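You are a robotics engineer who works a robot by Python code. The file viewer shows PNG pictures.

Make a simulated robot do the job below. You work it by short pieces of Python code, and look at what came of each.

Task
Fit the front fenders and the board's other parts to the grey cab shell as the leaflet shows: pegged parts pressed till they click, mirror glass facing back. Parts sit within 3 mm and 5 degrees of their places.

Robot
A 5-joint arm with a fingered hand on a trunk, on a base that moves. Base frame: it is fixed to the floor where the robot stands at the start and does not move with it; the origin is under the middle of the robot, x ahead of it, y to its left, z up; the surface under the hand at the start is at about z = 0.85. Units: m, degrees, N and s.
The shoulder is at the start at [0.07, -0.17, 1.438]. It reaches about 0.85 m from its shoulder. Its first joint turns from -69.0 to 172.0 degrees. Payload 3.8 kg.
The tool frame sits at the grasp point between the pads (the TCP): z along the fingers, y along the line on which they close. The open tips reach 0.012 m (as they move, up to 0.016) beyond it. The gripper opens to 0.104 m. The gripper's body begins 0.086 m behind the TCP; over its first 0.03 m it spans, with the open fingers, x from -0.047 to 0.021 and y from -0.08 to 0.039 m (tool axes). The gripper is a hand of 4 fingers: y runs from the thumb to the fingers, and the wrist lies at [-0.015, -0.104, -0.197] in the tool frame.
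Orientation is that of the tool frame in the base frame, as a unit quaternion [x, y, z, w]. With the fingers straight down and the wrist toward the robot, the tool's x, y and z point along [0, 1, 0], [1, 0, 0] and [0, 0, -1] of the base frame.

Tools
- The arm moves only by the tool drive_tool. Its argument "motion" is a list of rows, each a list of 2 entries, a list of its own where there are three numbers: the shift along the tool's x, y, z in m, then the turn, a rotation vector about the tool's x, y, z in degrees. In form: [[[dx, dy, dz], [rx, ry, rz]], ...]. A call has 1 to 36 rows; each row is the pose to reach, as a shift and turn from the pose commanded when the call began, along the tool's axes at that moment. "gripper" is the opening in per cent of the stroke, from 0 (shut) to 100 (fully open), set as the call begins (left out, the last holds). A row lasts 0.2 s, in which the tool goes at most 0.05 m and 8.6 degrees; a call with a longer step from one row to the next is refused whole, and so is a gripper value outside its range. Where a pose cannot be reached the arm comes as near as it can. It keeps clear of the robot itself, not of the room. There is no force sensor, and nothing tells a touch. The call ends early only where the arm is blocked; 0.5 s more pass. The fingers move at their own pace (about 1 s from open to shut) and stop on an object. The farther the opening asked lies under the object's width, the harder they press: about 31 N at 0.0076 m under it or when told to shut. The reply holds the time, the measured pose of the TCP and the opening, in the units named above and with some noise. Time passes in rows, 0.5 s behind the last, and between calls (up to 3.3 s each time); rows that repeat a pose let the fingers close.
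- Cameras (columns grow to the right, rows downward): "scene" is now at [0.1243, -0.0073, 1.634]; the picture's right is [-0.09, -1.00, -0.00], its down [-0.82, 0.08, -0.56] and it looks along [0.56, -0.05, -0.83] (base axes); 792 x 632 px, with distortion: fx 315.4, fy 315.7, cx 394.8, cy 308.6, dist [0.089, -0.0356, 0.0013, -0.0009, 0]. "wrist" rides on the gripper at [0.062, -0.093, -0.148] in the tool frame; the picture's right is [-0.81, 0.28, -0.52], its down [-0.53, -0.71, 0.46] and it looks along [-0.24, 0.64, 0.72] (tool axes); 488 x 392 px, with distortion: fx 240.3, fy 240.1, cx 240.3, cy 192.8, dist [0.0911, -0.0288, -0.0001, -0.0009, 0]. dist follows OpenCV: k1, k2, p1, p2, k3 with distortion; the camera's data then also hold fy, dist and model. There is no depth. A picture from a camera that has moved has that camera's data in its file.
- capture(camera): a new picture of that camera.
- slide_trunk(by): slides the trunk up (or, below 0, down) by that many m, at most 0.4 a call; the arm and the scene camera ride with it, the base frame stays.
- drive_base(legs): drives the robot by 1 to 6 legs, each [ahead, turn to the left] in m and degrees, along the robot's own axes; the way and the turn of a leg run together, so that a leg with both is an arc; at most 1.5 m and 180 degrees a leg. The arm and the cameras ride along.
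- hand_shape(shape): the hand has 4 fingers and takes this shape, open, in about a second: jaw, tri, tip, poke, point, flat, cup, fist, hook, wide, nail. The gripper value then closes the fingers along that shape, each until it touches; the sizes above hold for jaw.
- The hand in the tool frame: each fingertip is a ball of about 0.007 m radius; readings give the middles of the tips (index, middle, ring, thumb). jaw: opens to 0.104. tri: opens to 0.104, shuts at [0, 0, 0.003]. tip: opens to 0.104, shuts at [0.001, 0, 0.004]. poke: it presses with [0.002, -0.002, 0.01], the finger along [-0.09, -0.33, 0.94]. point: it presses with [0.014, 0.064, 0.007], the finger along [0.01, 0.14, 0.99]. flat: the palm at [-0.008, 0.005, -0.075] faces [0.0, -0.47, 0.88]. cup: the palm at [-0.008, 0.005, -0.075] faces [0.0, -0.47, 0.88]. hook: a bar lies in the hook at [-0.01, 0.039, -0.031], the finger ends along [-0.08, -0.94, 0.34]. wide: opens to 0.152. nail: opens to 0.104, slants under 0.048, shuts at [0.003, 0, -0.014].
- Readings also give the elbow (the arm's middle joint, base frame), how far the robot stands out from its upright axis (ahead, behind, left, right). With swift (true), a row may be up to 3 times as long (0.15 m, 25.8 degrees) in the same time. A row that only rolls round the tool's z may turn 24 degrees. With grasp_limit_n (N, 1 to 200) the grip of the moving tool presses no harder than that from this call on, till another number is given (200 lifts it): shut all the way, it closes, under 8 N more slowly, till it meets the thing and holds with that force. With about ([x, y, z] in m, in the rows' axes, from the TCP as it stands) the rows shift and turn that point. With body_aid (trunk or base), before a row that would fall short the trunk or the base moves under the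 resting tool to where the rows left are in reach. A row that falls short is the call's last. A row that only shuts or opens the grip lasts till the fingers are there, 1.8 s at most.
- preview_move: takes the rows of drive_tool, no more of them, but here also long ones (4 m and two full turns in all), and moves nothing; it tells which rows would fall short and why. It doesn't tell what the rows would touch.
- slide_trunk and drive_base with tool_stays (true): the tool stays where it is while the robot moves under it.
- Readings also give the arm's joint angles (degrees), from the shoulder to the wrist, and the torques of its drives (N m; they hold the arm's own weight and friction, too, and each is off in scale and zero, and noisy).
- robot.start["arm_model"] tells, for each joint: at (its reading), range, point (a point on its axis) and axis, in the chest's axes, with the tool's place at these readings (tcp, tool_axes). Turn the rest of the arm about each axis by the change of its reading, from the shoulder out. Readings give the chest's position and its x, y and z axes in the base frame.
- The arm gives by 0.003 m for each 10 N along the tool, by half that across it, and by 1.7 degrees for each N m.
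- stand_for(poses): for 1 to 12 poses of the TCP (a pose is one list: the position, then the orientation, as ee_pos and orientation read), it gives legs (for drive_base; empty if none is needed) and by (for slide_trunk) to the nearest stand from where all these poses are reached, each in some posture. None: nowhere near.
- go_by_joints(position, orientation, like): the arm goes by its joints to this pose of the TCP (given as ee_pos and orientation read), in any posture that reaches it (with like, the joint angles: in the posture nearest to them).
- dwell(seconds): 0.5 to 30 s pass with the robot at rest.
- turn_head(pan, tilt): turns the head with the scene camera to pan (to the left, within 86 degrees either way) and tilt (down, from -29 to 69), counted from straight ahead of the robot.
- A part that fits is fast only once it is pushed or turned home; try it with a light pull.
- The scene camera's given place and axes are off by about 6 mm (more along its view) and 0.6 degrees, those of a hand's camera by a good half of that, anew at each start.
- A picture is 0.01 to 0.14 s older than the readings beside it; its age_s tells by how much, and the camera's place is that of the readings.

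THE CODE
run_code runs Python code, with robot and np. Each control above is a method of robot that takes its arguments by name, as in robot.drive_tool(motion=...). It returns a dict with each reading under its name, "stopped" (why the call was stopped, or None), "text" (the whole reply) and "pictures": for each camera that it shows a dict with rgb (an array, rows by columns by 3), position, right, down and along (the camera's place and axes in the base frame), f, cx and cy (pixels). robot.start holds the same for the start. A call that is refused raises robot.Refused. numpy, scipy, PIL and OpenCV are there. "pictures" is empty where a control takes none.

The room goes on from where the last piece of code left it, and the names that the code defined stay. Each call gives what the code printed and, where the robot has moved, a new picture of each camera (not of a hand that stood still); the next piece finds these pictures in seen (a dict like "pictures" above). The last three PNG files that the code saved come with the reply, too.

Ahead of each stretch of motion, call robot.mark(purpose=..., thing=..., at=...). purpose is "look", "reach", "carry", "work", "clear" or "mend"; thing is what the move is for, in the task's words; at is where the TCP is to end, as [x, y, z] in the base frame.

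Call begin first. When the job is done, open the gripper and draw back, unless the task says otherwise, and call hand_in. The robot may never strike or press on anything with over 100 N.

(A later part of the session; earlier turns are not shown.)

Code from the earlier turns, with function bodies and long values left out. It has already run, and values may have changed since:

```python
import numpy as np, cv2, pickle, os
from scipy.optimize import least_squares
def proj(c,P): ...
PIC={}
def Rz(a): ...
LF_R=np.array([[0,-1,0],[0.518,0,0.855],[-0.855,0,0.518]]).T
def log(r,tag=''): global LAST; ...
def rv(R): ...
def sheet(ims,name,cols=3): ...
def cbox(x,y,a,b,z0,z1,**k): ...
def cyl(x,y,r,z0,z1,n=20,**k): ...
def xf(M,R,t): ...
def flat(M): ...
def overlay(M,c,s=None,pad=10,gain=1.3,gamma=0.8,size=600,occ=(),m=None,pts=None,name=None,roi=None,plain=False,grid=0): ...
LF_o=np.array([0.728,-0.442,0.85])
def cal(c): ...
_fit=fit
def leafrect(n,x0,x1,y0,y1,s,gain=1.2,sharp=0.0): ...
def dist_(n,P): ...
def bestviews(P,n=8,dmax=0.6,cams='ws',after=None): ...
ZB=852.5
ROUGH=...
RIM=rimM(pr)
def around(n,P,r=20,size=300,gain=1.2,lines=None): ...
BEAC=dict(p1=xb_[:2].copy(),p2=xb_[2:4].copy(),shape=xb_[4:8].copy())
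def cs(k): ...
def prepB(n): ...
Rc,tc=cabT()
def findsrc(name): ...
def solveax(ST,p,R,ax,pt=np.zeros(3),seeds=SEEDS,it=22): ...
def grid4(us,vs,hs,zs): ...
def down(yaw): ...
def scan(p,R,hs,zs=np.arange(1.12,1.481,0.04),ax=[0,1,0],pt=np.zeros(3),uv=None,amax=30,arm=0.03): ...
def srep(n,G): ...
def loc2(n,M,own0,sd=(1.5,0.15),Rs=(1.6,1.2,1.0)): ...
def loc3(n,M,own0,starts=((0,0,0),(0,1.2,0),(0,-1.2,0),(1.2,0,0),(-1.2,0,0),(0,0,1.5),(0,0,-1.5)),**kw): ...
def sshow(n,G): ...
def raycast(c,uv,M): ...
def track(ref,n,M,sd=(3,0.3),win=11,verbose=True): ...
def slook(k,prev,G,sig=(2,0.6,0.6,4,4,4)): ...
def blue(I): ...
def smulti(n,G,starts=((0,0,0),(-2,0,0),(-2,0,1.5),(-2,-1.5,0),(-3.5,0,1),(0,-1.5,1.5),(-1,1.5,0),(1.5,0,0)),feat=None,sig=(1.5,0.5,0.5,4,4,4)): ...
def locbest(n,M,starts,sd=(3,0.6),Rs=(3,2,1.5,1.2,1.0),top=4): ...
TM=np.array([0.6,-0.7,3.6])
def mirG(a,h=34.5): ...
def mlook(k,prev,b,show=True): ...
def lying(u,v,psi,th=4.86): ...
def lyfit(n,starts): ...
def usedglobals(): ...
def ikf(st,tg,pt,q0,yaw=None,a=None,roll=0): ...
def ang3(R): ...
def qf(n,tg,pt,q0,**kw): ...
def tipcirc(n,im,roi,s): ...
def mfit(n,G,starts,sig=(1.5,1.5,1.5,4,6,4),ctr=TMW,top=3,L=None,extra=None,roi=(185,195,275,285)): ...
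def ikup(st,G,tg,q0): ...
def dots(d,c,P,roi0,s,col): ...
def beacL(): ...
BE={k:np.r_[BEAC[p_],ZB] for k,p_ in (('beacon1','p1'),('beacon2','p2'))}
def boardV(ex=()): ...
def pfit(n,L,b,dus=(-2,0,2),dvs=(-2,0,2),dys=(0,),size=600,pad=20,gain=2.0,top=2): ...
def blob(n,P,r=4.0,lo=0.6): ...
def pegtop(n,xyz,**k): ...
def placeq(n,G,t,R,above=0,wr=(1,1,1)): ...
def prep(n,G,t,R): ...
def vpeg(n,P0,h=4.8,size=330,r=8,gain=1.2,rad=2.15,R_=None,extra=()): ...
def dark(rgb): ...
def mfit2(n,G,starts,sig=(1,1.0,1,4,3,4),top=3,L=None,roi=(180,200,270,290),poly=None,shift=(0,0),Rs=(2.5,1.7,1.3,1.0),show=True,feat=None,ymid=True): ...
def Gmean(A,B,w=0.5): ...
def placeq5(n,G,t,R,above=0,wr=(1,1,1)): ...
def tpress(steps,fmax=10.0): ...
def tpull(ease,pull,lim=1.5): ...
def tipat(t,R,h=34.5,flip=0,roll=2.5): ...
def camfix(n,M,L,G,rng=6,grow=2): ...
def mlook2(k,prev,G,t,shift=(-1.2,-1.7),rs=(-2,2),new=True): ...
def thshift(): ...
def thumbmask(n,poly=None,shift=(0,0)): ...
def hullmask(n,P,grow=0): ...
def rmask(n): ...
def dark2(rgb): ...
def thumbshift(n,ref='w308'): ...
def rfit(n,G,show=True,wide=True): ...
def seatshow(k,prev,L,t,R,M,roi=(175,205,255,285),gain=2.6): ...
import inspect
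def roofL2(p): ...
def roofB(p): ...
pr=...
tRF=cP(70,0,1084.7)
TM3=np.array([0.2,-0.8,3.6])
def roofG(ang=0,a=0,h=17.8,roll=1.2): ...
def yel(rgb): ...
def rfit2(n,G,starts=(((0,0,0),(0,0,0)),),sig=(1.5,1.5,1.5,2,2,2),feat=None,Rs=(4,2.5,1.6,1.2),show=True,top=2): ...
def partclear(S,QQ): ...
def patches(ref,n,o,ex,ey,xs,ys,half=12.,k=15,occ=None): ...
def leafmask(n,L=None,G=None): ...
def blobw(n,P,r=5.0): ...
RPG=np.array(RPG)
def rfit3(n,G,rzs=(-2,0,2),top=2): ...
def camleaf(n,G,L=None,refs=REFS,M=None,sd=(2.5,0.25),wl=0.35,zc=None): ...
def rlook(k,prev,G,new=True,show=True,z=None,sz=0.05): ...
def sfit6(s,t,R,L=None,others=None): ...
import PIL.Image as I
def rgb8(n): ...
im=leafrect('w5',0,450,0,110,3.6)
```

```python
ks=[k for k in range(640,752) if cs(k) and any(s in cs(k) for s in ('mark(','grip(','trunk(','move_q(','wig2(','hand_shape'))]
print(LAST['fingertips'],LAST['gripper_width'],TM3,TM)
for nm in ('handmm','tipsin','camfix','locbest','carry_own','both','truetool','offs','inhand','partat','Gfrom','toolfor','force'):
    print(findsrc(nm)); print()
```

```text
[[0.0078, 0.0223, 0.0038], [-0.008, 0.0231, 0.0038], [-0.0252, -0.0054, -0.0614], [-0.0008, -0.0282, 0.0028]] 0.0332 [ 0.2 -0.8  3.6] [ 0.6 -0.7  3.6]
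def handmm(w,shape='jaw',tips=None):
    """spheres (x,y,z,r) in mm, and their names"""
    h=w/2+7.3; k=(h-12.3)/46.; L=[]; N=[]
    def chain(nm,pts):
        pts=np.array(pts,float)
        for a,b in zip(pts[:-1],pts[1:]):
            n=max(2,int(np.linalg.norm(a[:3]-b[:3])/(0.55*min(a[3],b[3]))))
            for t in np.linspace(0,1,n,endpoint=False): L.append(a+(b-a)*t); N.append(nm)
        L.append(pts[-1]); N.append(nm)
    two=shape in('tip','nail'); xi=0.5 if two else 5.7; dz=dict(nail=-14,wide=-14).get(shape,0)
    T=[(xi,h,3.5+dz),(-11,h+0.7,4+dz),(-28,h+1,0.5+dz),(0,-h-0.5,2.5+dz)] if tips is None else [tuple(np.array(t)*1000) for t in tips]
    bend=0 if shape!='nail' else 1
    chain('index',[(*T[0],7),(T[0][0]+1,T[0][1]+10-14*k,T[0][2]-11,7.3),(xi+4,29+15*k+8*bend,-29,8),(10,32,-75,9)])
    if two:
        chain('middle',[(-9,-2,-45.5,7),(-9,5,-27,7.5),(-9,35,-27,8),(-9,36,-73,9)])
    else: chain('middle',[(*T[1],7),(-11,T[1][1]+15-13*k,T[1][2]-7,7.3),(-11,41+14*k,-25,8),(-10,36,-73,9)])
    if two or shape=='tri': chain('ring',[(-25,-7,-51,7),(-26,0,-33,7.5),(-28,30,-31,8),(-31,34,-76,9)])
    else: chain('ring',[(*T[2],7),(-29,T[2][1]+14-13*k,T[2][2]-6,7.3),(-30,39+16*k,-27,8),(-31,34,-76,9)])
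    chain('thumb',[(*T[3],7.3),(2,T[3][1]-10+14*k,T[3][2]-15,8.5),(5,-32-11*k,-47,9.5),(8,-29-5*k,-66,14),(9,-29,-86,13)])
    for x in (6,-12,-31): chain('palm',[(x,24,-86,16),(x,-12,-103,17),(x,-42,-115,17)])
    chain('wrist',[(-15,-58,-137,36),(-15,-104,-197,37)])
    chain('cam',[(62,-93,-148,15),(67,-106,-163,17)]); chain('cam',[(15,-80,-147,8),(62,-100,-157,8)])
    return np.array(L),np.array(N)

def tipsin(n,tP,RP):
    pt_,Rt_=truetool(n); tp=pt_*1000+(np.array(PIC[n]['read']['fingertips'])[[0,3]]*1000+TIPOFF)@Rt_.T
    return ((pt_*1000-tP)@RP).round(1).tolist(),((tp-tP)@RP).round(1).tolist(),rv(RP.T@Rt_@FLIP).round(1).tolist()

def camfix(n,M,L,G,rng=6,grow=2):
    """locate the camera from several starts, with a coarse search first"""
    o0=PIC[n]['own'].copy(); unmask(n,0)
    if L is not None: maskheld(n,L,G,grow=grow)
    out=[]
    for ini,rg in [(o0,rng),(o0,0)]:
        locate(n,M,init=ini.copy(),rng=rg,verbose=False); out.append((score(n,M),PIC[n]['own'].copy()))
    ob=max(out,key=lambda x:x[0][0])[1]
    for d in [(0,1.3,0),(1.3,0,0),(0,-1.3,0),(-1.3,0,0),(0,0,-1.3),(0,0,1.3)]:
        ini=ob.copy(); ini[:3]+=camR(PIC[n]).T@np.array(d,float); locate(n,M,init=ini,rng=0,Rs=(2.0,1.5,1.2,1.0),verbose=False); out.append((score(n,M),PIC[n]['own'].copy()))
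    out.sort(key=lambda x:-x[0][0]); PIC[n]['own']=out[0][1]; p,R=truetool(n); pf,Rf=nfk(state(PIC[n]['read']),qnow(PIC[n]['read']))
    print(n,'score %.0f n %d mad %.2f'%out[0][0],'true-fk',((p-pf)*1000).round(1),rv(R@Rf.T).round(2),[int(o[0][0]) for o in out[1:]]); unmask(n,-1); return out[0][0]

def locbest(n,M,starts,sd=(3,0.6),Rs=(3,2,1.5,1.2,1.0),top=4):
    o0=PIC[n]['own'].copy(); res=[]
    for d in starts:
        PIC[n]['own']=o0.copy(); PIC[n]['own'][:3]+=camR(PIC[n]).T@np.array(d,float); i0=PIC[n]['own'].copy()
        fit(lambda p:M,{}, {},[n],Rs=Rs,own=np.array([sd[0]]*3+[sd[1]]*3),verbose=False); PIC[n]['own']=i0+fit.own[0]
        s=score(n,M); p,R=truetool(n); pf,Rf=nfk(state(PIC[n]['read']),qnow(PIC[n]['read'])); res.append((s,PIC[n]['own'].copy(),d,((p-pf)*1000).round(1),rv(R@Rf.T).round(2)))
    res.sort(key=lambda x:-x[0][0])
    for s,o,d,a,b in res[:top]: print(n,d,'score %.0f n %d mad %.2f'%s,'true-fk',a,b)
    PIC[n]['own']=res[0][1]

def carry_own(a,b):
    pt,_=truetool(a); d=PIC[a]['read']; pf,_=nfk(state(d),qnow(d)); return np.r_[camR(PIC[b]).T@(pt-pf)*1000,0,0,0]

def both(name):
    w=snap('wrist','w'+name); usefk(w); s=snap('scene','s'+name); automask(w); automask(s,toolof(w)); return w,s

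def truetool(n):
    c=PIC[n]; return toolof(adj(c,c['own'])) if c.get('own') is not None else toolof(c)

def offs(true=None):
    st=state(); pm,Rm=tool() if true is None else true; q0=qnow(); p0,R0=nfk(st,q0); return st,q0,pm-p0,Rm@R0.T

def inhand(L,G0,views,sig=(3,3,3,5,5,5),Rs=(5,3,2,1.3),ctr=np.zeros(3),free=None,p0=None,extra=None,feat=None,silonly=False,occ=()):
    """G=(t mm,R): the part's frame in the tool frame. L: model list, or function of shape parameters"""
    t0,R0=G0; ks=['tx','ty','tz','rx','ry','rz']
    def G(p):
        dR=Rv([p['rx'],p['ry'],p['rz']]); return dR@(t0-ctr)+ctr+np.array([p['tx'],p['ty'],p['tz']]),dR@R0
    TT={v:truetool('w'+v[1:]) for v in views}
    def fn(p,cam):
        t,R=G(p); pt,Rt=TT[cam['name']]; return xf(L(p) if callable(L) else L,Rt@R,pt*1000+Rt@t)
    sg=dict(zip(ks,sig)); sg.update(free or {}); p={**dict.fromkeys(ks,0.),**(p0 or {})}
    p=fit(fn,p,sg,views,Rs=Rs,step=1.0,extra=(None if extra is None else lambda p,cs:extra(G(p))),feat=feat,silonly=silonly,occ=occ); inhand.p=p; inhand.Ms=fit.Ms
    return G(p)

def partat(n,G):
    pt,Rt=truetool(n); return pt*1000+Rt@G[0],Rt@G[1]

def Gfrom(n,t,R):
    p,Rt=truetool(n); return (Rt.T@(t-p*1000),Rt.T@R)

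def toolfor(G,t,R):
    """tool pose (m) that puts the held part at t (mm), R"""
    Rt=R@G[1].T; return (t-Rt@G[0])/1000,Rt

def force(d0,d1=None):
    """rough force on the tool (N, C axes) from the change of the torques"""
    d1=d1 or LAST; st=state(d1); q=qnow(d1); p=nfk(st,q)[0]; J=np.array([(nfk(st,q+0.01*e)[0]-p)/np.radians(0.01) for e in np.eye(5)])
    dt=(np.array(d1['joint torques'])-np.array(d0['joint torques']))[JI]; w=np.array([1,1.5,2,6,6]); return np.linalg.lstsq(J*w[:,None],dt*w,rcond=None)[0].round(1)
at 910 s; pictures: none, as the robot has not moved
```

```python
print(RPG, tRF, rv(Rc), pr if 'pr' in globals() else None)
tRF2=tRF+Rc@np.array([-0.35,0.3,0])
BP={'L':tRF2+Rc@np.array([-50.6,54.0,7.7]),'R':tRF2+Rc@np.array([-50.6,-53.7,7.7])}; print(BP)
for nm,t in list(BE.items())+list(BP.items()):
    print(nm); p=(t+[0,0,11.5+3.6])/1000
    c=scan(p,down(0),[-25,-17,-9.4,0,10,20,30],zs=np.arange(1.06,1.481,0.03),ax=[0,0,1],amax=181)
```

```text
[[-50.0463  54.2989  11.7   ]
 [-50.258  -52.9436  11.7   ]] [ 490.7416 -593.2356 1084.7   ] [ 0.      0.     -0.6348] {'u': 750.4137748708616, 'v': -268.9232733160073, 'yaw': 9.572299228248669, 'z': 852.05, 'L': 143.00674659375034, 'W': 153.40143108895697, 't': 7.7, 'kx': -4.353460700480816, 'kl': 37.6542514113116, 'kw': 43.46468060752578, 'kh': 23.25, 'vl': 20.521912130608886, 'vw': 135.1997237265717, 'vz': 9.3, 'bx': -50.98977944723223, 'by': 54.19354445510694, 'hx': 52.92893386293711, 'hy': 8.979865142583096, 'pz': 10.468949986326672, 'pitch': 0.0, 'va': 25.73997498417171, 'vt': 1.0, 'vx': 0.0}
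{'L': array([ 440.3963, -538.3744, 1092.4   ]), 'R': array([ 439.2031, -646.0678, 1092.4   ])}
beacon1
beacon2
L
R
at 910 s; pictures: none, as the robot has not moved
```

```python
SC={}
for nm,t in list(BE.items())+list(BP.items()):
    print(nm); p=(t+[0,0,11.5+3.6])/1000
    SC[nm]=scan(p,down(0),[-25,-17,-9.4,0,10,20,30,40,50,60],zs=np.arange(1.06,1.481,0.03),ax=[0,0,1],amax=181,uv=(0.0249,0.017))
```

```text
beacon1
 h -17.0 q[40, -15, 55, -60, -20] z1.18..1.39 a-11..-6
 h -9.4 q[35, -8, 60, -58, -11] z1.21..1.42 a-5..-2
 h 0.0 q[29, 1, 65, -57, 2] z1.24..1.45 a+3..+2
 h 10.0 q[22, 12, 74, -61, 18] z1.24..1.48 a+13..+6
 h 20.0 q[-45, 132, 94, 10, 118] z1.06..1.18 a-54..-18 | q[-60, 140, 98, -17, 148] z1.21..1.21 a-11..-11 | q[14, 23, 81, -66, 38] z1.24..1.48 a+26..+11
 h 30.0 q[-48, 121, 70, 57, 73] z1.06..1.18 a-106..-65 | q[-56, 117, 96, -12, 123] z1.21..1.24 a-48..-22 | q[7, 33, 84, -74, 64] z1.24..1.48 a+51..+17
 h 40.0 q[-54, 102, 70, 43, 71] z1.18..1.27 a-110..-60 | q[-58, 100, 93, -18, 120] z1.30..1.30 a-16..-16 | q[0, 36, 68, -59, 79] z1.39..1.48 a+67..+27
 h 50.0 q[-57, 88, 63, 43, 66] z1.27..1.33 a-91..-58
 h 60.0 q[-51, 67, 58, 26, 75] z1.33..1.42 a-79..-30 | q[-49, 63, 73, -15, 106] z1.42..1.42 a-7..-7
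beacon2
 h -9.4 q[31, -15, 65, -61, -21] z1.21..1.45 a-19..-11
 h 0.0 q[25, -6, 70, -59, -8] z1.24..1.48 a-11..-8
 h 10.0 q[20, 4, 73, -56, 7] z1.27..1.48 a-2..-4
 h 20.0 q[13, 15, 80, -59, 24] z1.27..1.48 a+8..-0
 h 30.0 q[-43, 125, 87, 39, 84] z1.06..1.18 a-100..-53 | q[-53, 125, 105, -15, 124] z1.21..1.21 a-31..-31 | q[5, 25, 86, -63, 45] z1.27..1.48 a+23..+4
 h 40.0 q[-54, 112, 77, 47, 64] z1.18..1.24 a-119..-78 | q[-52, 102, 96, -2, 97] z1.27..1.27 a-47..-47 | q[-3, 35, 89, -72, 72] z1.30..1.48 a+51..+9 | q[38, 27, 31, -104, 144] z1.39..1.39 a+127..+127
 h 50.0 q[-53, 86, 84, 10, 81] z1.30..1.33 a-82..-56 | q[-59, 92, 99, -30, 122] z1.33..1.33 a-14..-14 | q[5, 34, 64, -86, 113] z1.45..1.48 a+42..+20
 h 60.0 q[-56, 76, 68, 31, 65] z1.33..1.39 a-92..-54 | q[-54, 71, 90, -29, 112] z1.39..1.39 a-9..-9
L
 h -25.0 q[32, 19, 93, -93, 27] z1.33..1.48 a+59..+56
 h -17.0 q[-39, 132, 79, 40, 106] z1.09..1.42 a-23..+20 | q[28, 29, 96, -99, 46] z1.36..1.48 a+72..+68
 h -9.4 q[-43, 126, 61, 70, 78] z1.06..1.45 a-43..+9 | q[19, 36, 92, -99, 68] z1.45..1.48 a+88..+86
 h 0.0 q[-55, 113, 56, 69, 62] z1.33..1.45 a-82..-36 | q[-52, 102, 74, 29, 85] z1.48..1.48 a-21..-21
 h 10.0 q[-58, 96, 54, 59, 62] z1.48..1.48 a-50..-50
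 h 60.0 q[145, 133, 56, -100, -88] z1.39..1.48 a+1..+3
R
 h -25.0 q[58, 26, 73, -99, 23] z1.06..1.48 a+49..+66
 h -17.0 q[-46, 132, 57, 46, 120] z1.06..1.39 a+4..+27 | q[44, 36, 75, -96, 44] z1.21..1.48 a+74..+78
 h -9.4 q[-47, 121, 48, 59, 103] z1.12..1.42 a-14..+20 | q[35, 42, 70, -97, 67] z1.33..1.48 a+97..+96
 h 0.0 q[-51, 107, 43, 60, 91] z1.24..1.48 a-30..+22 | q[37, 49, 51, -104, 95] z1.42..1.48 a+131..+128
 h 10.0 q[-53, 93, 35, 62, 85] z1.36..1.48 a-30..-4 | q[49, 58, 25, -106, 112] z1.42..1.42 a+157..+157
 h 20.0 q[-52, 79, 27, 58, 86] z1.48..1.48 a-11..-11
 h 50.0 q[117, 118, 52, -99, -42] z1.12..1.24 a+56..+31 | q[127, 121, 47, -95, -59] z1.27..1.36 a+27..+20
 h 60.0 q[122, 132, 45, -82, -41] z1.24..1.33 a+49..+42
at 910 s; pictures: none, as the robot has not moved
```

```python
Ph=np.array([865,-340,862.])
vs=['w10','w11','w12','w9','w277','w275','w216','w215','w265','w261','w348','w342']
ims=[]
for k in vs:
    d,cs_,uv=dist_(k,Ph); r=32/(d*cs_*1000/cal(k)['f']); ims.append(around(k,Ph,r=r,size=380,gain=1.6))
sheet(ims,'/workdir/a.png',4)
ims=[leafrect('w5',325,360,50,78,20,gain=1.3,sharp=0.8),leafrect('w5',95,125,80,100,24,gain=1.3,sharp=0.8),leafrect('w5',200,230,73,95,24,gain=1.3,sharp=0.8)]
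ims=[im.resize((600,int(600*im.size[1]/im.size[0]))) for im in ims]
sheet(ims,'/workdir/b.png',3)
Pl=(LF_o+np.array([342,66,0])@LF_R.T/1000)*1000; print(bestviews(Pl,8,1.0))
Pl=(LF_o+np.array([110,90,0])@LF_R.T/1000)*1000; print(bestviews(Pl,8,1.0))
```

```text
[(np.float64(1.09), 'w5', 144, 64, False), (np.float64(1.68), 'w269', 164, 11, True), (np.float64(1.69), 'w270', 164, 11, True), (np.float64(1.71), 'w271', 163, 11, True), (np.float64(1.71), 'w273', 164, 10, True), (np.float64(1.72), 'w74', 145, 45, True), (np.float64(1.73), 'w272', 164, 10, True), (np.float64(1.74), 'w228', 166, 14, True)]
[(np.float64(1.06), 'w5', -131, 55, False), (np.float64(1.18), 'w3', 132, 46, True), (np.float64(1.54), 'w2', 133, 57, True), (np.float64(1.55), 'w179', 140, 23, True), (np.float64(1.56), 'w12', 91, 17, False), (np.float64(1.62), 'w106', -166, 31, True), (np.float64(1.62), 'w22', -165, 22, True), (np.float64(1.62), 'w23a', -165, 21, True)]
at 910 s; pictures: a.png, b.png
```

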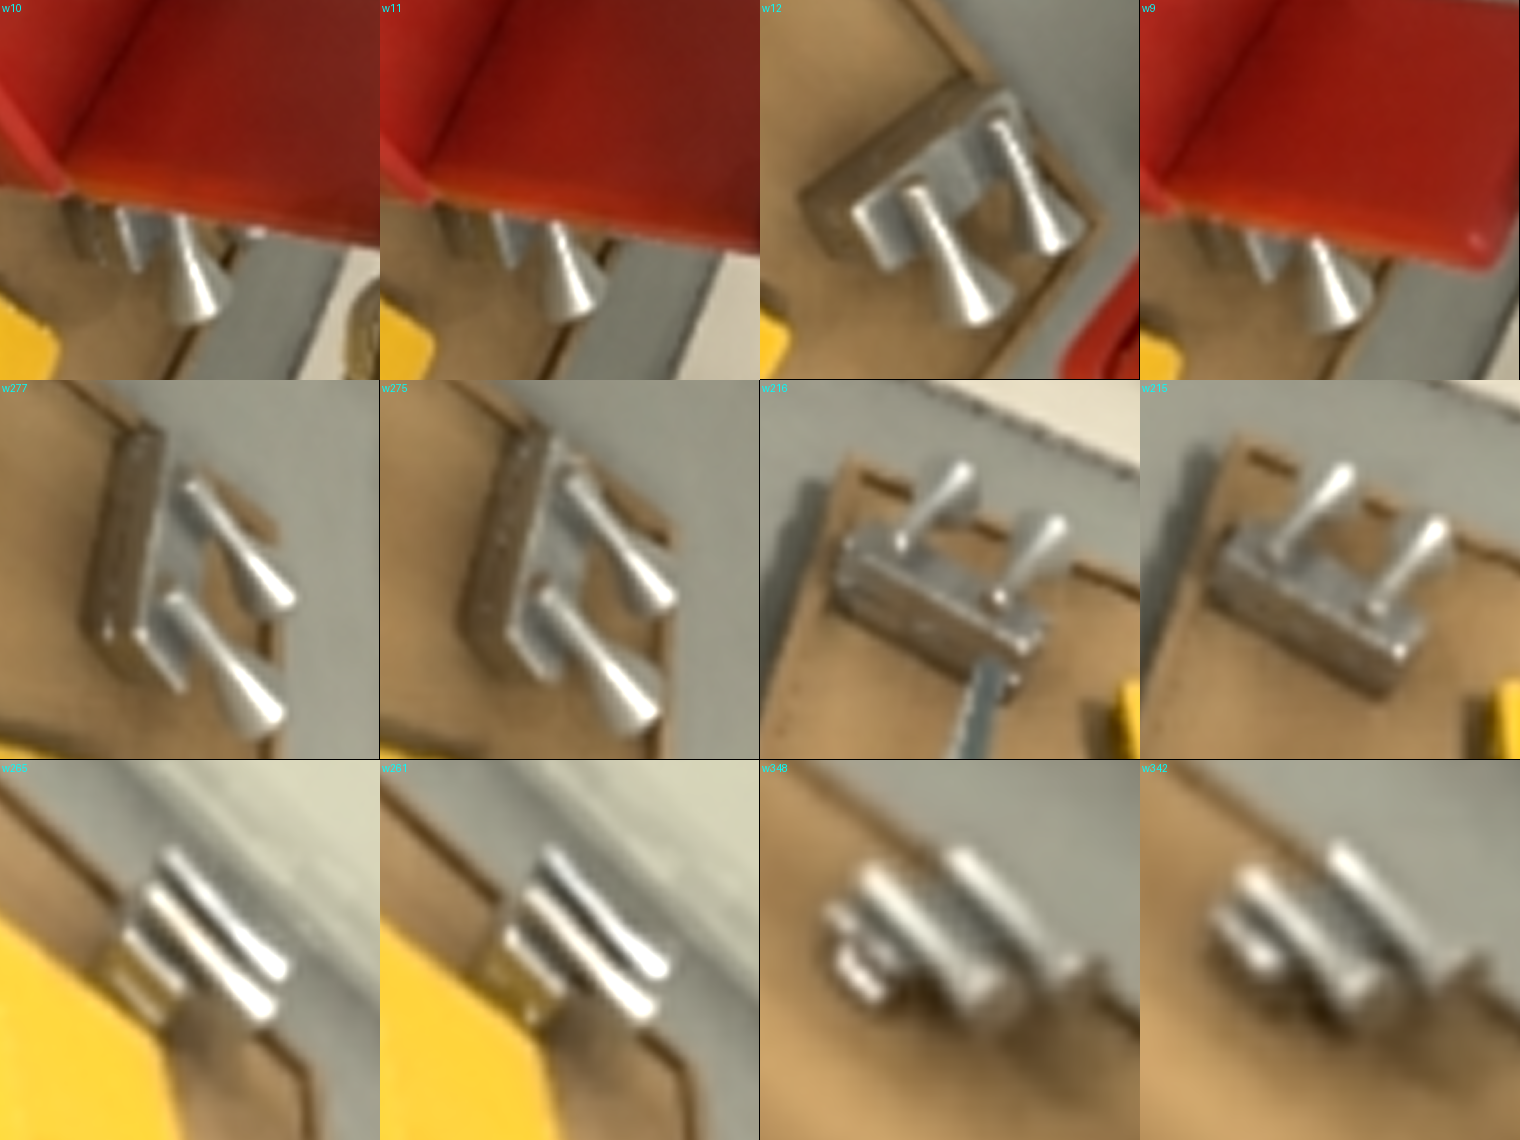

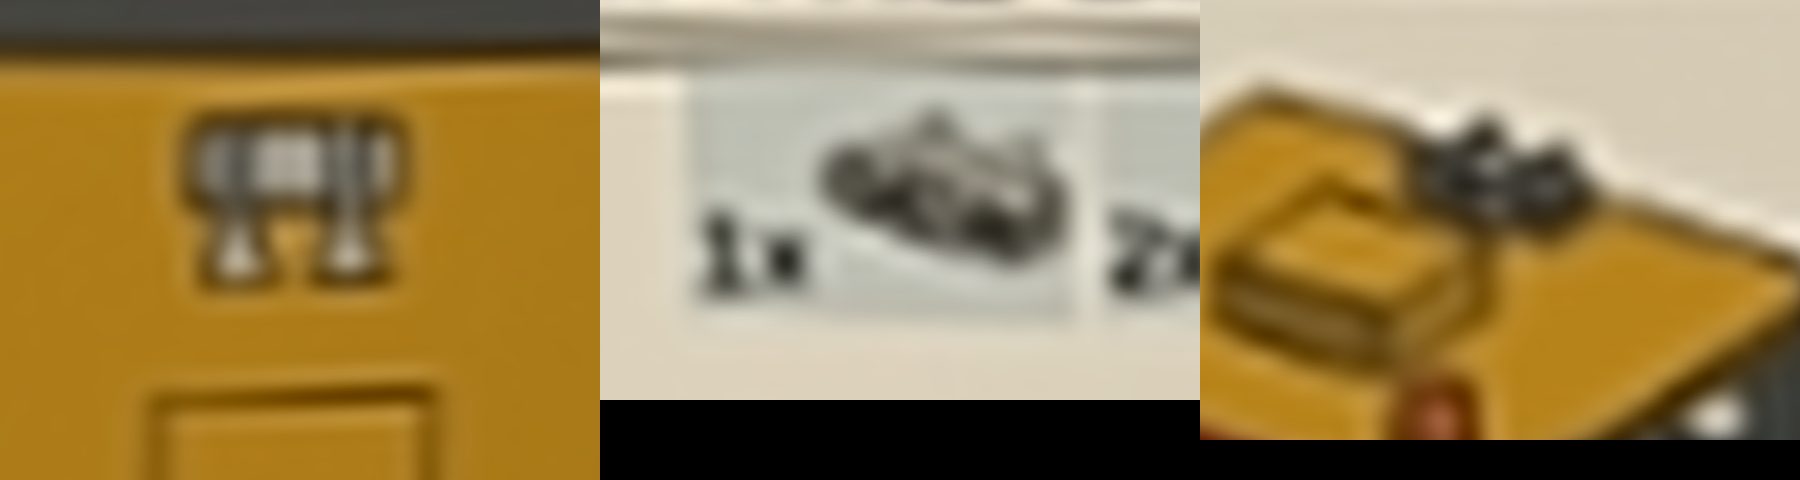

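```python
for nm in ('cyl','prism','box','cbox','_fit','locate'):
    print(findsrc(nm)[:2600]); print()
print(flat(ROUGH['horn'])[0].min(0),flat(ROUGH['horn'])[0].max(0),[ (flat([p])[0].min(0).round(1),flat([p])[0].max(0).round(1)) for p in RIM]); print(ROUGH.keys()); print(findsrc('hull') )
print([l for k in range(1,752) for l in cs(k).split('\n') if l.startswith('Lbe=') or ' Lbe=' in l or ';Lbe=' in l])
```

```text
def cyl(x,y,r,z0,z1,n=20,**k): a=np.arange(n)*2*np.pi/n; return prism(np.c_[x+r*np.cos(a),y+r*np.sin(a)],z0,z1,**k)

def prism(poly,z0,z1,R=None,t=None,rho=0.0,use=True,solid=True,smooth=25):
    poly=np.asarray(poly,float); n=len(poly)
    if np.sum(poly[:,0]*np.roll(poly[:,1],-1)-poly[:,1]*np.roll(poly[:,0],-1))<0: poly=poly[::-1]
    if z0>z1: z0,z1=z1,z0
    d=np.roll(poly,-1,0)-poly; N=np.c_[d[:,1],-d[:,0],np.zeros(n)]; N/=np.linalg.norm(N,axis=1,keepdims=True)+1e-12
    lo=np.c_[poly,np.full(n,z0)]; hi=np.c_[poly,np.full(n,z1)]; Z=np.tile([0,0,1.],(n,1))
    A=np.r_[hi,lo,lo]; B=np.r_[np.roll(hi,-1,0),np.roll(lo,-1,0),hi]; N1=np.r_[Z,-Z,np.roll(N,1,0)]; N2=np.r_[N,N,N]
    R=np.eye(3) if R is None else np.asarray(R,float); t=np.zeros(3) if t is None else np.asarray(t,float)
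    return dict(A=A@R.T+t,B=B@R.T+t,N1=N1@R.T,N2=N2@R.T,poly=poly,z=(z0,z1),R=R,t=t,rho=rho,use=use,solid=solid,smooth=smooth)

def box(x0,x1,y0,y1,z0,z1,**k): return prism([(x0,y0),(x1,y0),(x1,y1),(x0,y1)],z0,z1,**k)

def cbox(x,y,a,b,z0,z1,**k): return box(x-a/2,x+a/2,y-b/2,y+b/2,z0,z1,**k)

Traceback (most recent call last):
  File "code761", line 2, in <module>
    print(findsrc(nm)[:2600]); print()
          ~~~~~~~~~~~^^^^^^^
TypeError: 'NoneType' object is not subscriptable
at 910 s; pictures: none, as the robot has not moved
```

```python
print(flat(ROUGH['horn'])[0].min(0),flat(ROUGH['horn'])[0].max(0),[ (flat([p])[0].min(0).round(1),flat([p])[0].max(0).round(1)) for p in RIM]); print(ROUGH.keys())
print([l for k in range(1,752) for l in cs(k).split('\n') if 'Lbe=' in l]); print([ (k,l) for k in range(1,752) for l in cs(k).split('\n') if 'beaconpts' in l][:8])
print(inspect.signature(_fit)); print(findsrc('locate')); print(findsrc('xf')); print(findsrc('samples')); print(findsrc('flat'))
```

```text
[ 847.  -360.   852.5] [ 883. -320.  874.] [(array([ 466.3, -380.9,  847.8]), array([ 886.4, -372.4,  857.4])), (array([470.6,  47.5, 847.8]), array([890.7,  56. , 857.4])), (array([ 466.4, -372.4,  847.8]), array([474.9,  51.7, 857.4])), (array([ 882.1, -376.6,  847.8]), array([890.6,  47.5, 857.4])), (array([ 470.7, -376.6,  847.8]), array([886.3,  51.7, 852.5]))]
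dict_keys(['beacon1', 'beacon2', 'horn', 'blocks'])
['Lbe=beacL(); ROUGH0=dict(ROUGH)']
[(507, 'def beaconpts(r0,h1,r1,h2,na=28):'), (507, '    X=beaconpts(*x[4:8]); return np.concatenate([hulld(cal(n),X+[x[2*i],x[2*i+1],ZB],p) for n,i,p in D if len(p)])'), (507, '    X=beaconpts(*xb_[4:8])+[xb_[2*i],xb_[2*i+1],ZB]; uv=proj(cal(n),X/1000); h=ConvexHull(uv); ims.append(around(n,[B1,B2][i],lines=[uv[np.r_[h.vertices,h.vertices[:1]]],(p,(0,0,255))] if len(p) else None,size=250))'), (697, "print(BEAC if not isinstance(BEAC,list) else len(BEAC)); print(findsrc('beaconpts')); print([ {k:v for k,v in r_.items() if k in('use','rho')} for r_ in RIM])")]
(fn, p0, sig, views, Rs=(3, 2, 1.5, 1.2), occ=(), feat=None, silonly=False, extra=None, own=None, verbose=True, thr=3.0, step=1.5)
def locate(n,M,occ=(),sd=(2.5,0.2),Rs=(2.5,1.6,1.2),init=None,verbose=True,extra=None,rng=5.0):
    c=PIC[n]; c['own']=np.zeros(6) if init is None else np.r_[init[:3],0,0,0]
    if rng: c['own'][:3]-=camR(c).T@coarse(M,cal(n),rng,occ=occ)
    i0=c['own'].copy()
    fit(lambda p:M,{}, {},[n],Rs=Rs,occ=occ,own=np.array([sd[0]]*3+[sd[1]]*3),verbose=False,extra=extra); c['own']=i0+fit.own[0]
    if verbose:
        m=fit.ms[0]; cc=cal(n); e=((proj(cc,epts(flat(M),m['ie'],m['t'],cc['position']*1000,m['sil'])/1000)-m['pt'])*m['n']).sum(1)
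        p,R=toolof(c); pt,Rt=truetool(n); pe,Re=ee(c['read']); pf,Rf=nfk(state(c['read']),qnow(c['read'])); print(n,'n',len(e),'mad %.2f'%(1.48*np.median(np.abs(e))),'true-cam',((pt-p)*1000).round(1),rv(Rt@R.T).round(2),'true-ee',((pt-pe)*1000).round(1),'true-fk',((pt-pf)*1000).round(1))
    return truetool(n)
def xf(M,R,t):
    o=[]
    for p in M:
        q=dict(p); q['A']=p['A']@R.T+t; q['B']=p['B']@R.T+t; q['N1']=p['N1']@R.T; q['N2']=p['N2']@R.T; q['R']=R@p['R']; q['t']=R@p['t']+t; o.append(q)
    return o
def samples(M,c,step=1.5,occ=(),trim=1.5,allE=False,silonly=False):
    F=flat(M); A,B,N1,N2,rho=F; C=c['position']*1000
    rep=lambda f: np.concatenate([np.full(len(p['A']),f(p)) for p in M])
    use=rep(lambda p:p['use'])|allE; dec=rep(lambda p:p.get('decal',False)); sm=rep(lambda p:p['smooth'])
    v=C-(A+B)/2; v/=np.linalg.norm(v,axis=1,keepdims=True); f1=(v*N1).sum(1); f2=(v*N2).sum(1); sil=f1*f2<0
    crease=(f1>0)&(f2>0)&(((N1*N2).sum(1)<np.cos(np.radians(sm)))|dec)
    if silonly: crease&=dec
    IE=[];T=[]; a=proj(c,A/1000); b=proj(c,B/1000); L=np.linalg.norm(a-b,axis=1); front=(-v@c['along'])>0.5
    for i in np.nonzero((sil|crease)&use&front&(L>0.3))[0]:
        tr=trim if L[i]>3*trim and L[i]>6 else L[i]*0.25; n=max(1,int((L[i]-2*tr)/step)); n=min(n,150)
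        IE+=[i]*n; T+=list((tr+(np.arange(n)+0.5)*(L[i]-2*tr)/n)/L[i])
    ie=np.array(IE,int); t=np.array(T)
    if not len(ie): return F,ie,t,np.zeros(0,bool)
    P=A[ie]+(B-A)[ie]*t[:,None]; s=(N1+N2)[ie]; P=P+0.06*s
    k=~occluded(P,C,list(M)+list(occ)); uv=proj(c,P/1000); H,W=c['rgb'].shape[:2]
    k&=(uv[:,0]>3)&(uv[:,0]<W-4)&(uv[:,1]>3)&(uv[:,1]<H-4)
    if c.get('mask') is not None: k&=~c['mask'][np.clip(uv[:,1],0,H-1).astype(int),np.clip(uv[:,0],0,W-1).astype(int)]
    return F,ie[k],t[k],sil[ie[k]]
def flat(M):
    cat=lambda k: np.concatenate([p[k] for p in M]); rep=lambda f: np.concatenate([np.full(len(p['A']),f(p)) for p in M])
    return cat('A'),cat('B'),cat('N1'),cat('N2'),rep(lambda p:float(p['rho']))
at 910 s; pictures: none, as the robot has not moved
```

```python
def frustum(r0,r1,z0,z1,R,t,n=16,**k):
    p=cyl(0,0,(r0+r1)/2,z0,z1,n=n,**k); a=np.arange(n)*2*np.pi/n; u=np.c_[np.cos(a),np.sin(a)]
    lo=np.c_[u*r0,np.full(n,z0)]; hi=np.c_[u*r1,np.full(n,z1)]; am=a+np.pi/n
    N=np.c_[np.cos(am),np.sin(am),np.full(n,-(r1-r0)/(z1-z0))]; N/=np.linalg.norm(N,axis=1,keepdims=True); Z=np.tile([0,0,1.],(n,1))
    p['A']=np.r_[hi,lo,lo]; p['B']=np.r_[np.roll(hi,-1,0),np.roll(lo,-1,0),hi]; p['N1']=np.r_[Z,-Z,np.roll(N,1,0)]; p['N2']=np.r_[N,N,N]; p['smooth']=30
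    return xf([p],R,np.array(t,float))[0]
RYm=np.array([[0,0,-1.],[0,1,0],[1,0,0]])   # local z -> -x
def hornL(p):
    M=[cbox(0,0,p['bx'],p['by'],0,p['bh'],rho=0.5)]
    for s in (-1,1):
        M.append(frustum(p['r0'],p['r1'],-p['x0'],-p['x1'],RYm,[0,s*p['cy'],p['cz']])); M.append(frustum(p['r1'],p['r2'],-p['x1'],-p['x2'],RYm,[0,s*p['cy'],p['cz']]))
    return M
ph=dict(u=863.,v=-335.,yaw=97.,bx=14.,by=36.,bh=9.,r0=1.8,r1=2.6,r2=5.6,x0=6.,x1=-8.,x2=-20.,cy=9.,cz=13.)
hornM=lambda p:xf(hornL(p),Rz(p['yaw']),np.array([p['u'],p['v'],ZB]))
def hshow(p,vs,size=500,name='/workdir/a.png',cols=3,r0=30):
    ims=[]
    for k in vs:
        P=np.array([p['u'],p['v']-6,862.]); d,cs_,uv=dist_(k,P); r=r0/(d*cs_*1000/cal(k)['f']); m=PIC[k]['mask'].copy(); PIC[k]['mask'][:]=False
        ims.append(overlay(hornM(p)+RIM[:1]+RIM[3:4],k,size=size,roi=(uv[0]-r,uv[1]-r,uv[0]+r,uv[1]+r),gain=1.5)); PIC[k]['mask'][:]=m
    sheet(ims,name,cols)
hshow(ph,['w12','w277','w275','w216','w215','w265'])
```

```text
at 910 s; pictures: a.png
```

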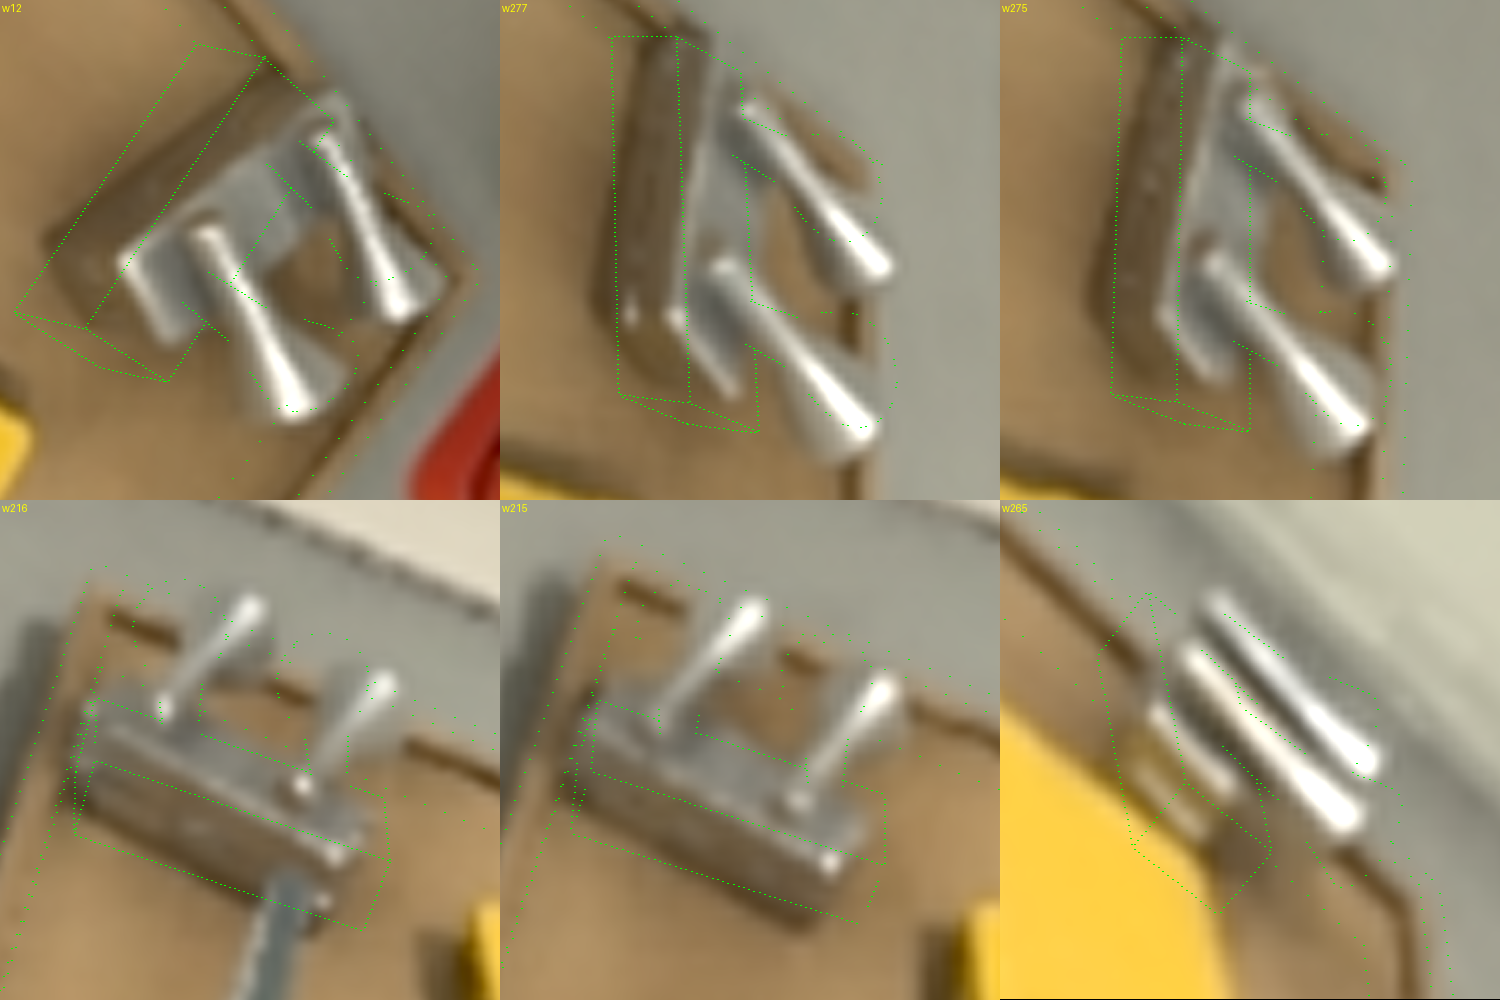

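```python
vs=['w12','w277','w275','w216','w215','w265']
FP={'top rear near':[(123,260),(177,317),(163,315),(335,355),(330,361),(157,212)],
'tip near':[(207,233),(223,265),(212,262),(302,285),(298,300),(190,157)],
'tip far':[(325,140),(246,110),(252,105),(163,208),(158,225),(215,100)],
'mouth near':[(295,412),(365,428),(355,425),(385,185),(380,190),(348,318)],
'mouth far':[(400,308),(382,267),(382,265),(250,108),(250,110),(370,263)],
'top front near':[(172,340),(233,390),(215,378),(355,330),(358,328),(232,288)],
'top rear far':[(335,95),(222,45),(225,48),(92,210),(92,212),None],
'bottom rear near':[(45,240),(92,300),(88,300),(310,435),(303,432),None]}
P0=np.array([863.,-341,862.]); UV={}
for i,k in enumerate(vs):
    d,cs_,uv=dist_(k,P0); r=30/(d*cs_*1000/cal(k)['f'])
    for nm,l in FP.items():
        if l[i] is not None: UV[(k,nm)]=uv-r+np.array(l[i])*2*r/500
CC={k:cal(k) for k in vs}; nms=list(FP)
def res(x):
    X=x[:24].reshape(8,3); O=x[24:].reshape(6,2); out=[(proj(CC[k],X[nms.index(nm)][None]/1000)[0]+O[vs.index(k)]-u)/0.6 for (k,nm),u in UV.items()]
    return np.r_[np.concatenate(out),(O/np.array([3,1,1,1,1,1.])[:,None]).ravel(),(X[7,2]-ZB)/0.5]
o=least_squares(res,np.r_[np.tile(P0,8),np.zeros(12)]); X=o.x[:24].reshape(8,3); print(o.x[24:].round(1),o.cost)
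a=X[6]-X[0]; yaw=np.degrees(np.arctan2(a[1],a[0]))+90; a2=X[2]-X[1]; a3=X[4]-X[3]; b=X[1]+X[2]-X[3]-X[4]
print('yaw',yaw,np.degrees(np.arctan2(a2[1],a2[0]))+90,np.degrees(np.arctan2(a3[1],a3[0]))+90,np.degrees(np.arctan2(b[1],b[0])))
for nm,x in zip(nms,X): print(nm,x.round(1),((x-X[0])@Rz(yaw)).round(1))
```

```text
[ 1.7  0.7  0.1  0.2 -0.1 -0.1  0.2  0.2  0.1  0.1 -0.6 -0.4] 16.113952444981173
yaw 76.43419564265167 75.94031803124462 75.23486877962438 73.30284089958323
top rear near [ 851.3 -326.   862.2] [0. 0. 0.]
tip near [ 857.2 -327.5  866.9] [-0.1 -6.2  4.8]
tip far [ 874.6 -331.8  867.1] [ -0.2 -24.1   4.9]
mouth near [ 849.9 -351.7  869.2] [-25.4  -4.7   7. ]
mouth far [ 867.4 -356.4  869.1] [-25.8 -22.8   6.9]
top front near [ 848.7 -337.4  861.6] [-11.7  -0.2  -0.6]
top rear far [ 881.9 -333.4  862.9] [  0.  -31.5   0.7]
bottom rear near [ 851.5 -325.   852.6] [ 1.  -0.  -9.6]
at 910 s; pictures: none, as the robot has not moved
```

```python
ph.update(u=865.0,v=-335.6,yaw=75.5,bx=13.2,by=32.6,bh=10.2,x0=6.6,x1=-7.,x2=-20.5,cz=13.2,r0=1.9,r1=2.6,r2=5.4)
hshow(ph,['w12','w277','w275','w216','w215','w265'])
tH=np.array([ph['u'],ph['v'],ZB]); tHP=tRF2+Rc@np.array([52.9,0,7.7])
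def hscan(t,yawh,rel,ctr,vs_,hs,zs,amax=36,hmin=0.02):
    p=(t+Rz(yawh)@np.array(ctr))/1000; R=down(yawh+rel); c=solveax(grid4([0.0249],vs_,hs,zs),p,R,[0,1,0],pt=TM/1000,it=16)
    return c[(abs(c[:,9])<amax)&(c[:,6]>22)&(c[:,10]>0.03)&(c[:,11]>hmin)]
import time; t0=time.time(); HS={}
for nm,rel,ctr in (('a',0,(-6,0,11)),('c',-90,(0,0,13))):
    HS[nm,'pick']=c=hscan(tH,75.5,rel,ctr,[0.017,-0.1,-0.2,-0.3,-0.4],np.arange(-10,71,10.),np.arange(1.0,1.4,0.05))
    print(nm,'pick',len(c),round(time.time()-t0))
    for v in np.unique(c[:,1])[::-1]:
        for h in np.unique(c[c[:,1]==v][:,2]):
            e=c[(c[:,1]==v)&(c[:,2]==h)]; print('  v',v,'h',h,' '.join('z%.2f a%+.0f q2=%.0f q3=%.0f|'%(r[3],r[9],r[5],r[6]) for r in e[:7]))
```

```text
a pick 4 0
  v -0.1 h 40.0 z1.00 a-31 q2=112 q3=37| z1.05 a-36 q2=107 q3=47|
  v -0.2 h 50.0 z1.15 a-31 q2=99 q3=53|
  v -0.2 h 70.0 z1.25 a-32 q2=73 q3=23|
c pick 33 1
  v 0.017 h 40.0 z1.10 a-24 q2=58 q3=25|
  v -0.1 h 20.0 z1.10 a-2 q2=28 q3=26|
  v -0.1 h 30.0 z1.15 a-11 q2=38 q3=36| z1.20 a-10 q2=37 q3=27|
  v -0.1 h 40.0 z1.20 a-20 q2=47 q3=35|
  v -0.1 h 50.0 z1.20 a-32 q2=57 q3=35| z1.25 a-27 q2=54 q3=22|
  v -0.2 h 20.0 z1.15 a+3 q2=21 q3=32|
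  v -0.2 h 30.0 z1.20 a-4 q2=31 q3=38| z1.25 a-2 q2=30 q3=25|
  v -0.2 h 40.0 z1.20 a-13 q2=41 q3=44| z1.25 a-11 q2=40 q3=35|
  v -0.2 h 50.0 z1.20 a-24 q2=51 q3=44| z1.25 a-21 q2=49 q3=36|
  v -0.2 h 60.0 z1.20 a-36 q2=59 q3=39| z1.25 a-32 q2=57 q3=30|
  v -0.3 h 30.0 z1.25 a+6 q2=23 q3=29|
  v -0.3 h 40.0 z1.20 a-3 q2=34 q3=46| z1.25 a-2 q2=33 q3=38| z1.30 a+1 q2=32 q3=23|
  v -0.3 h 50.0 z1.20 a-14 q2=45 q3=48| z1.25 a-12 q2=43 q3=40| z1.30 a-9 q2=41 q3=28|
  v -0.3 h 60.0 z1.20 a-25 q2=54 q3=44| z1.25 a-22 q2=52 q3=36| z1.30 a-18 q2=49 q3=24|
  v -0.3 h 70.0 z1.25 a-32 q2=59 q3=25|
  v -0.4 h 50.0 z1.30 a+2 q2=35 q3=27|
  v -0.4 h 60.0 z1.25 a-11 q2=46 q3=37| z1.30 a-7 q2=44 q3=26|
  v -0.4 h 70.0 z1.15 a-25 q2=59 q3=42| z1.20 a-24 q2=57 q3=37| z1.25 a-21 q2=54 q3=28|
at 910 s; pictures: a.png
```

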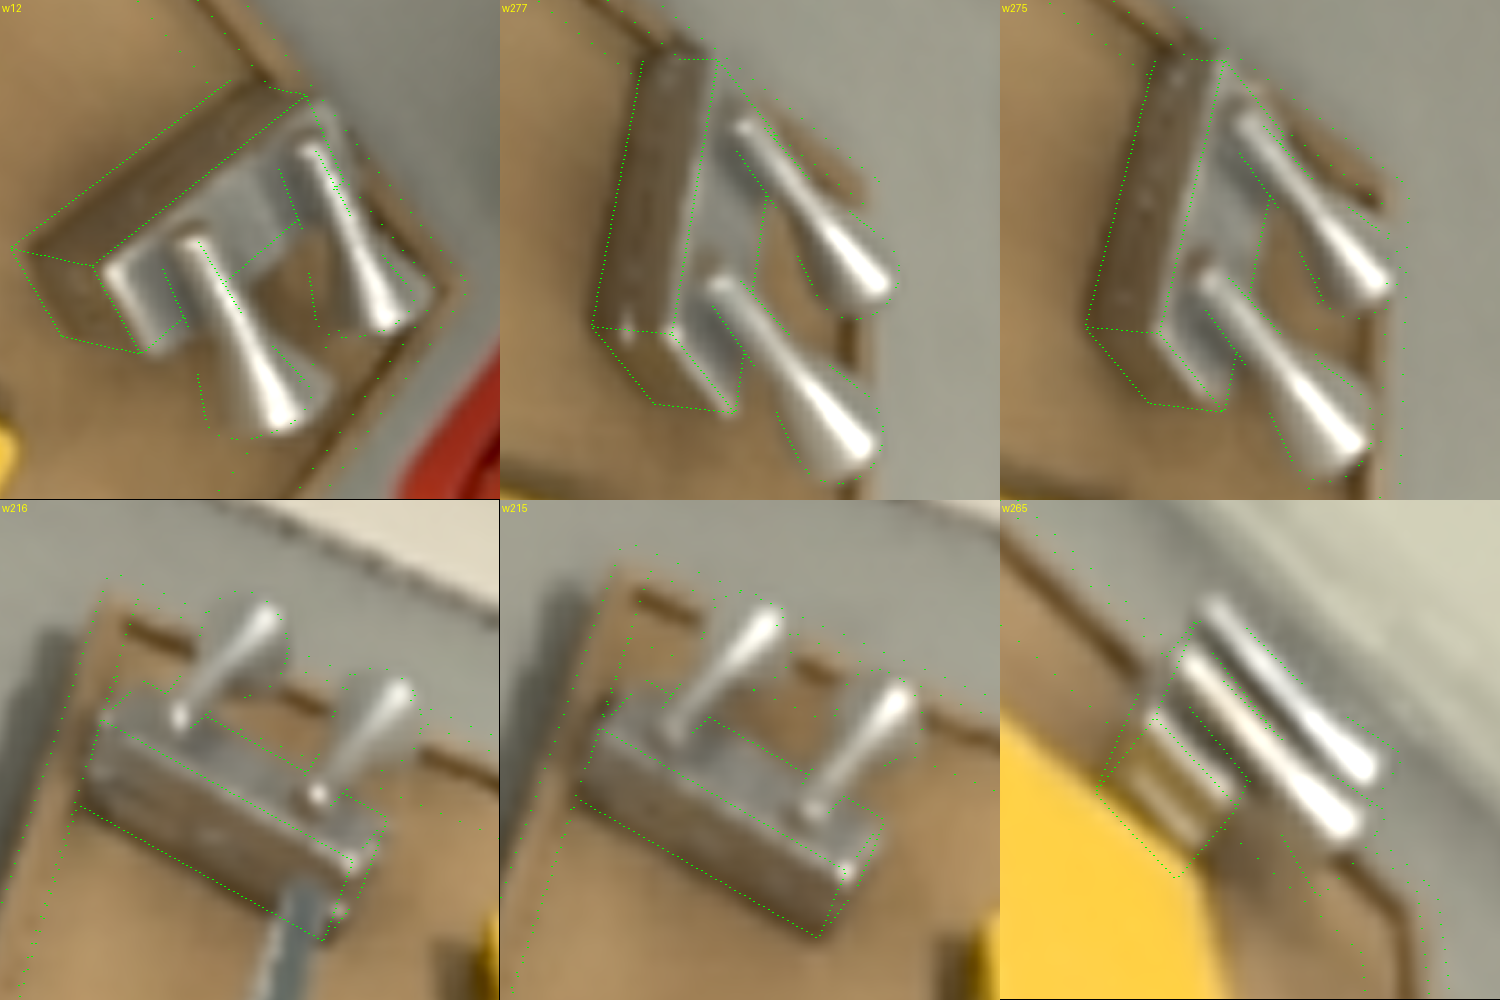

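```python
for nm,rel,ctr in (('c',-90,(0,0,13)),('a',0,(-6,0,11))):
    HS[nm,'place']=c=hscan(tHP,-0.6,rel,ctr,[0.017,-0.1,-0.2,-0.3,-0.4,-0.5],np.arange(-50,71,10.),np.arange(1.08,1.481,0.04),amax=(16 if nm=='c' else 40))
    if nm=='a': c=c[c[:,9]<-27]
    print(nm,'place',len(c))
    for v in np.unique(c[:,1])[::-1]:
        for h in np.unique(c[c[:,1]==v][:,2]):
            e=c[(c[:,1]==v)&(c[:,2]==h)]; print('  v',v,'h',h,' '.join('z%.2f a%+.0f q2=%.0f|'%(r[3],r[9],r[5]) for r in e[:8]),e[0,4:9].round())
```

```text
c place 16
  v 0.017 h 0.0 z1.28 a+4 q2=48| z1.32 a+2 q2=47| z1.36 a+1 q2=45| z1.40 a+1 q2=44| z1.44 a+1 q2=43| z1.48 a+3 q2=41| [  50.   48.   72. -107.   58.]
  v 0.017 h 10.0 z1.32 a-12 q2=57| z1.36 a-13 q2=55| z1.40 a-14 q2=53| z1.44 a-14 q2=51| z1.48 a-12 q2=49| [  44.   57.   60. -108.   54.]
  v 0.017 h 50.0 z1.08 a-8 q2=110| [  62.  110.   30. -101.   32.]
  v -0.1 h 0.0 z1.40 a+9 q2=39| z1.44 a+11 q2=38| z1.48 a+15 q2=37| [  27.   39.   94. -109.   79.]
  v -0.1 h 10.0 z1.48 a-12 q2=43| [  24.   43.   73. -108.   74.]
a place 58
  v 0.017 h -50.0 z1.16 a-31 q2=-14| z1.20 a-30 q2=-14| z1.24 a-29 q2=-14| z1.28 a-28 q2=-14| z1.32 a-28 q2=-14| z1.36 a-28 q2=-14| [ 89. -14.  27. -69. -46.]
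  v 0.017 h -40.0 z1.08 a-33 q2=-4| z1.12 a-32 q2=-4| z1.16 a-32 q2=-4| z1.20 a-31 q2=-4| z1.24 a-31 q2=-4| z1.28 a-31 q2=-4| z1.32 a-31 q2=-4| z1.36 a-31 q2=-4| [ 91.  -4.  39. -82. -47.]
  v 0.017 h -30.0 z1.08 a-35 q2=7| z1.12 a-36 q2=7| z1.16 a-37 q2=7| z1.20 a-37 q2=7| z1.24 a-37 q2=7| z1.28 a-38 q2=7| z1.32 a-38 q2=7| z1.36 a-37 q2=7| [ 83.   7.  58. -92. -48.]
  v 0.017 h 50.0 z1.08 a-28 q2=104| [ 112.  104.   62. -106.  -72.]
  v 0.017 h 60.0 z1.08 a-40 q2=115| z1.12 a-33 q2=116| z1.16 a-28 q2=117| [112. 115.  67. -98. -79.]
  v -0.1 h -20.0 z1.20 a-32 q2=11| z1.24 a-32 q2=11| z1.28 a-32 q2=11| z1.32 a-32 q2=11| z1.36 a-32 q2=11| z1.40 a-31 q2=11| z1.44 a-30 q2=11| z1.48 a-30 q2=11| [  57.   11.   96. -106.  -37.]
  v -0.1 h -10.0 z1.40 a-39 q2=25| z1.44 a-37 q2=24| z1.48 a-36 q2=24| [ 23.  25. 102. -80. -23.]
  v -0.2 h -10.0 z1.32 a-27 q2=16| [  34.   16.  113. -105.  -22.]
  v -0.2 h 0.0 z1.32 a-38 q2=31| z1.36 a-36 q2=31| z1.40 a-35 q2=30| z1.44 a-33 q2=30| z1.48 a-31 q2=29| [  24.   31.  121. -105.  -15.]
  v -0.2 h 10.0 z1.48 a-37 q2=45| [ -5.  45. 113. -79.  14.]
  v -0.3 h 10.0 z1.40 a-29 q2=33| z1.44 a-27 q2=32| [   9.   33.  127. -103.    5.]
  v -0.3 h 20.0 z1.40 a-40 q2=50| z1.44 a-36 q2=49| z1.48 a-33 q2=47| [  -5.   50.  130. -105.   21.]
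  v -0.4 h 30.0 z1.44 a-31 q2=47| z1.48 a-27 q2=46| [ -10.   47.  133. -107.   35.]
  v -0.4 h 40.0 z1.48 a-38 q2=57| [ -28.   57.  129. -105.   54.]
at 910 s; pictures: none, as the robot has not moved
```

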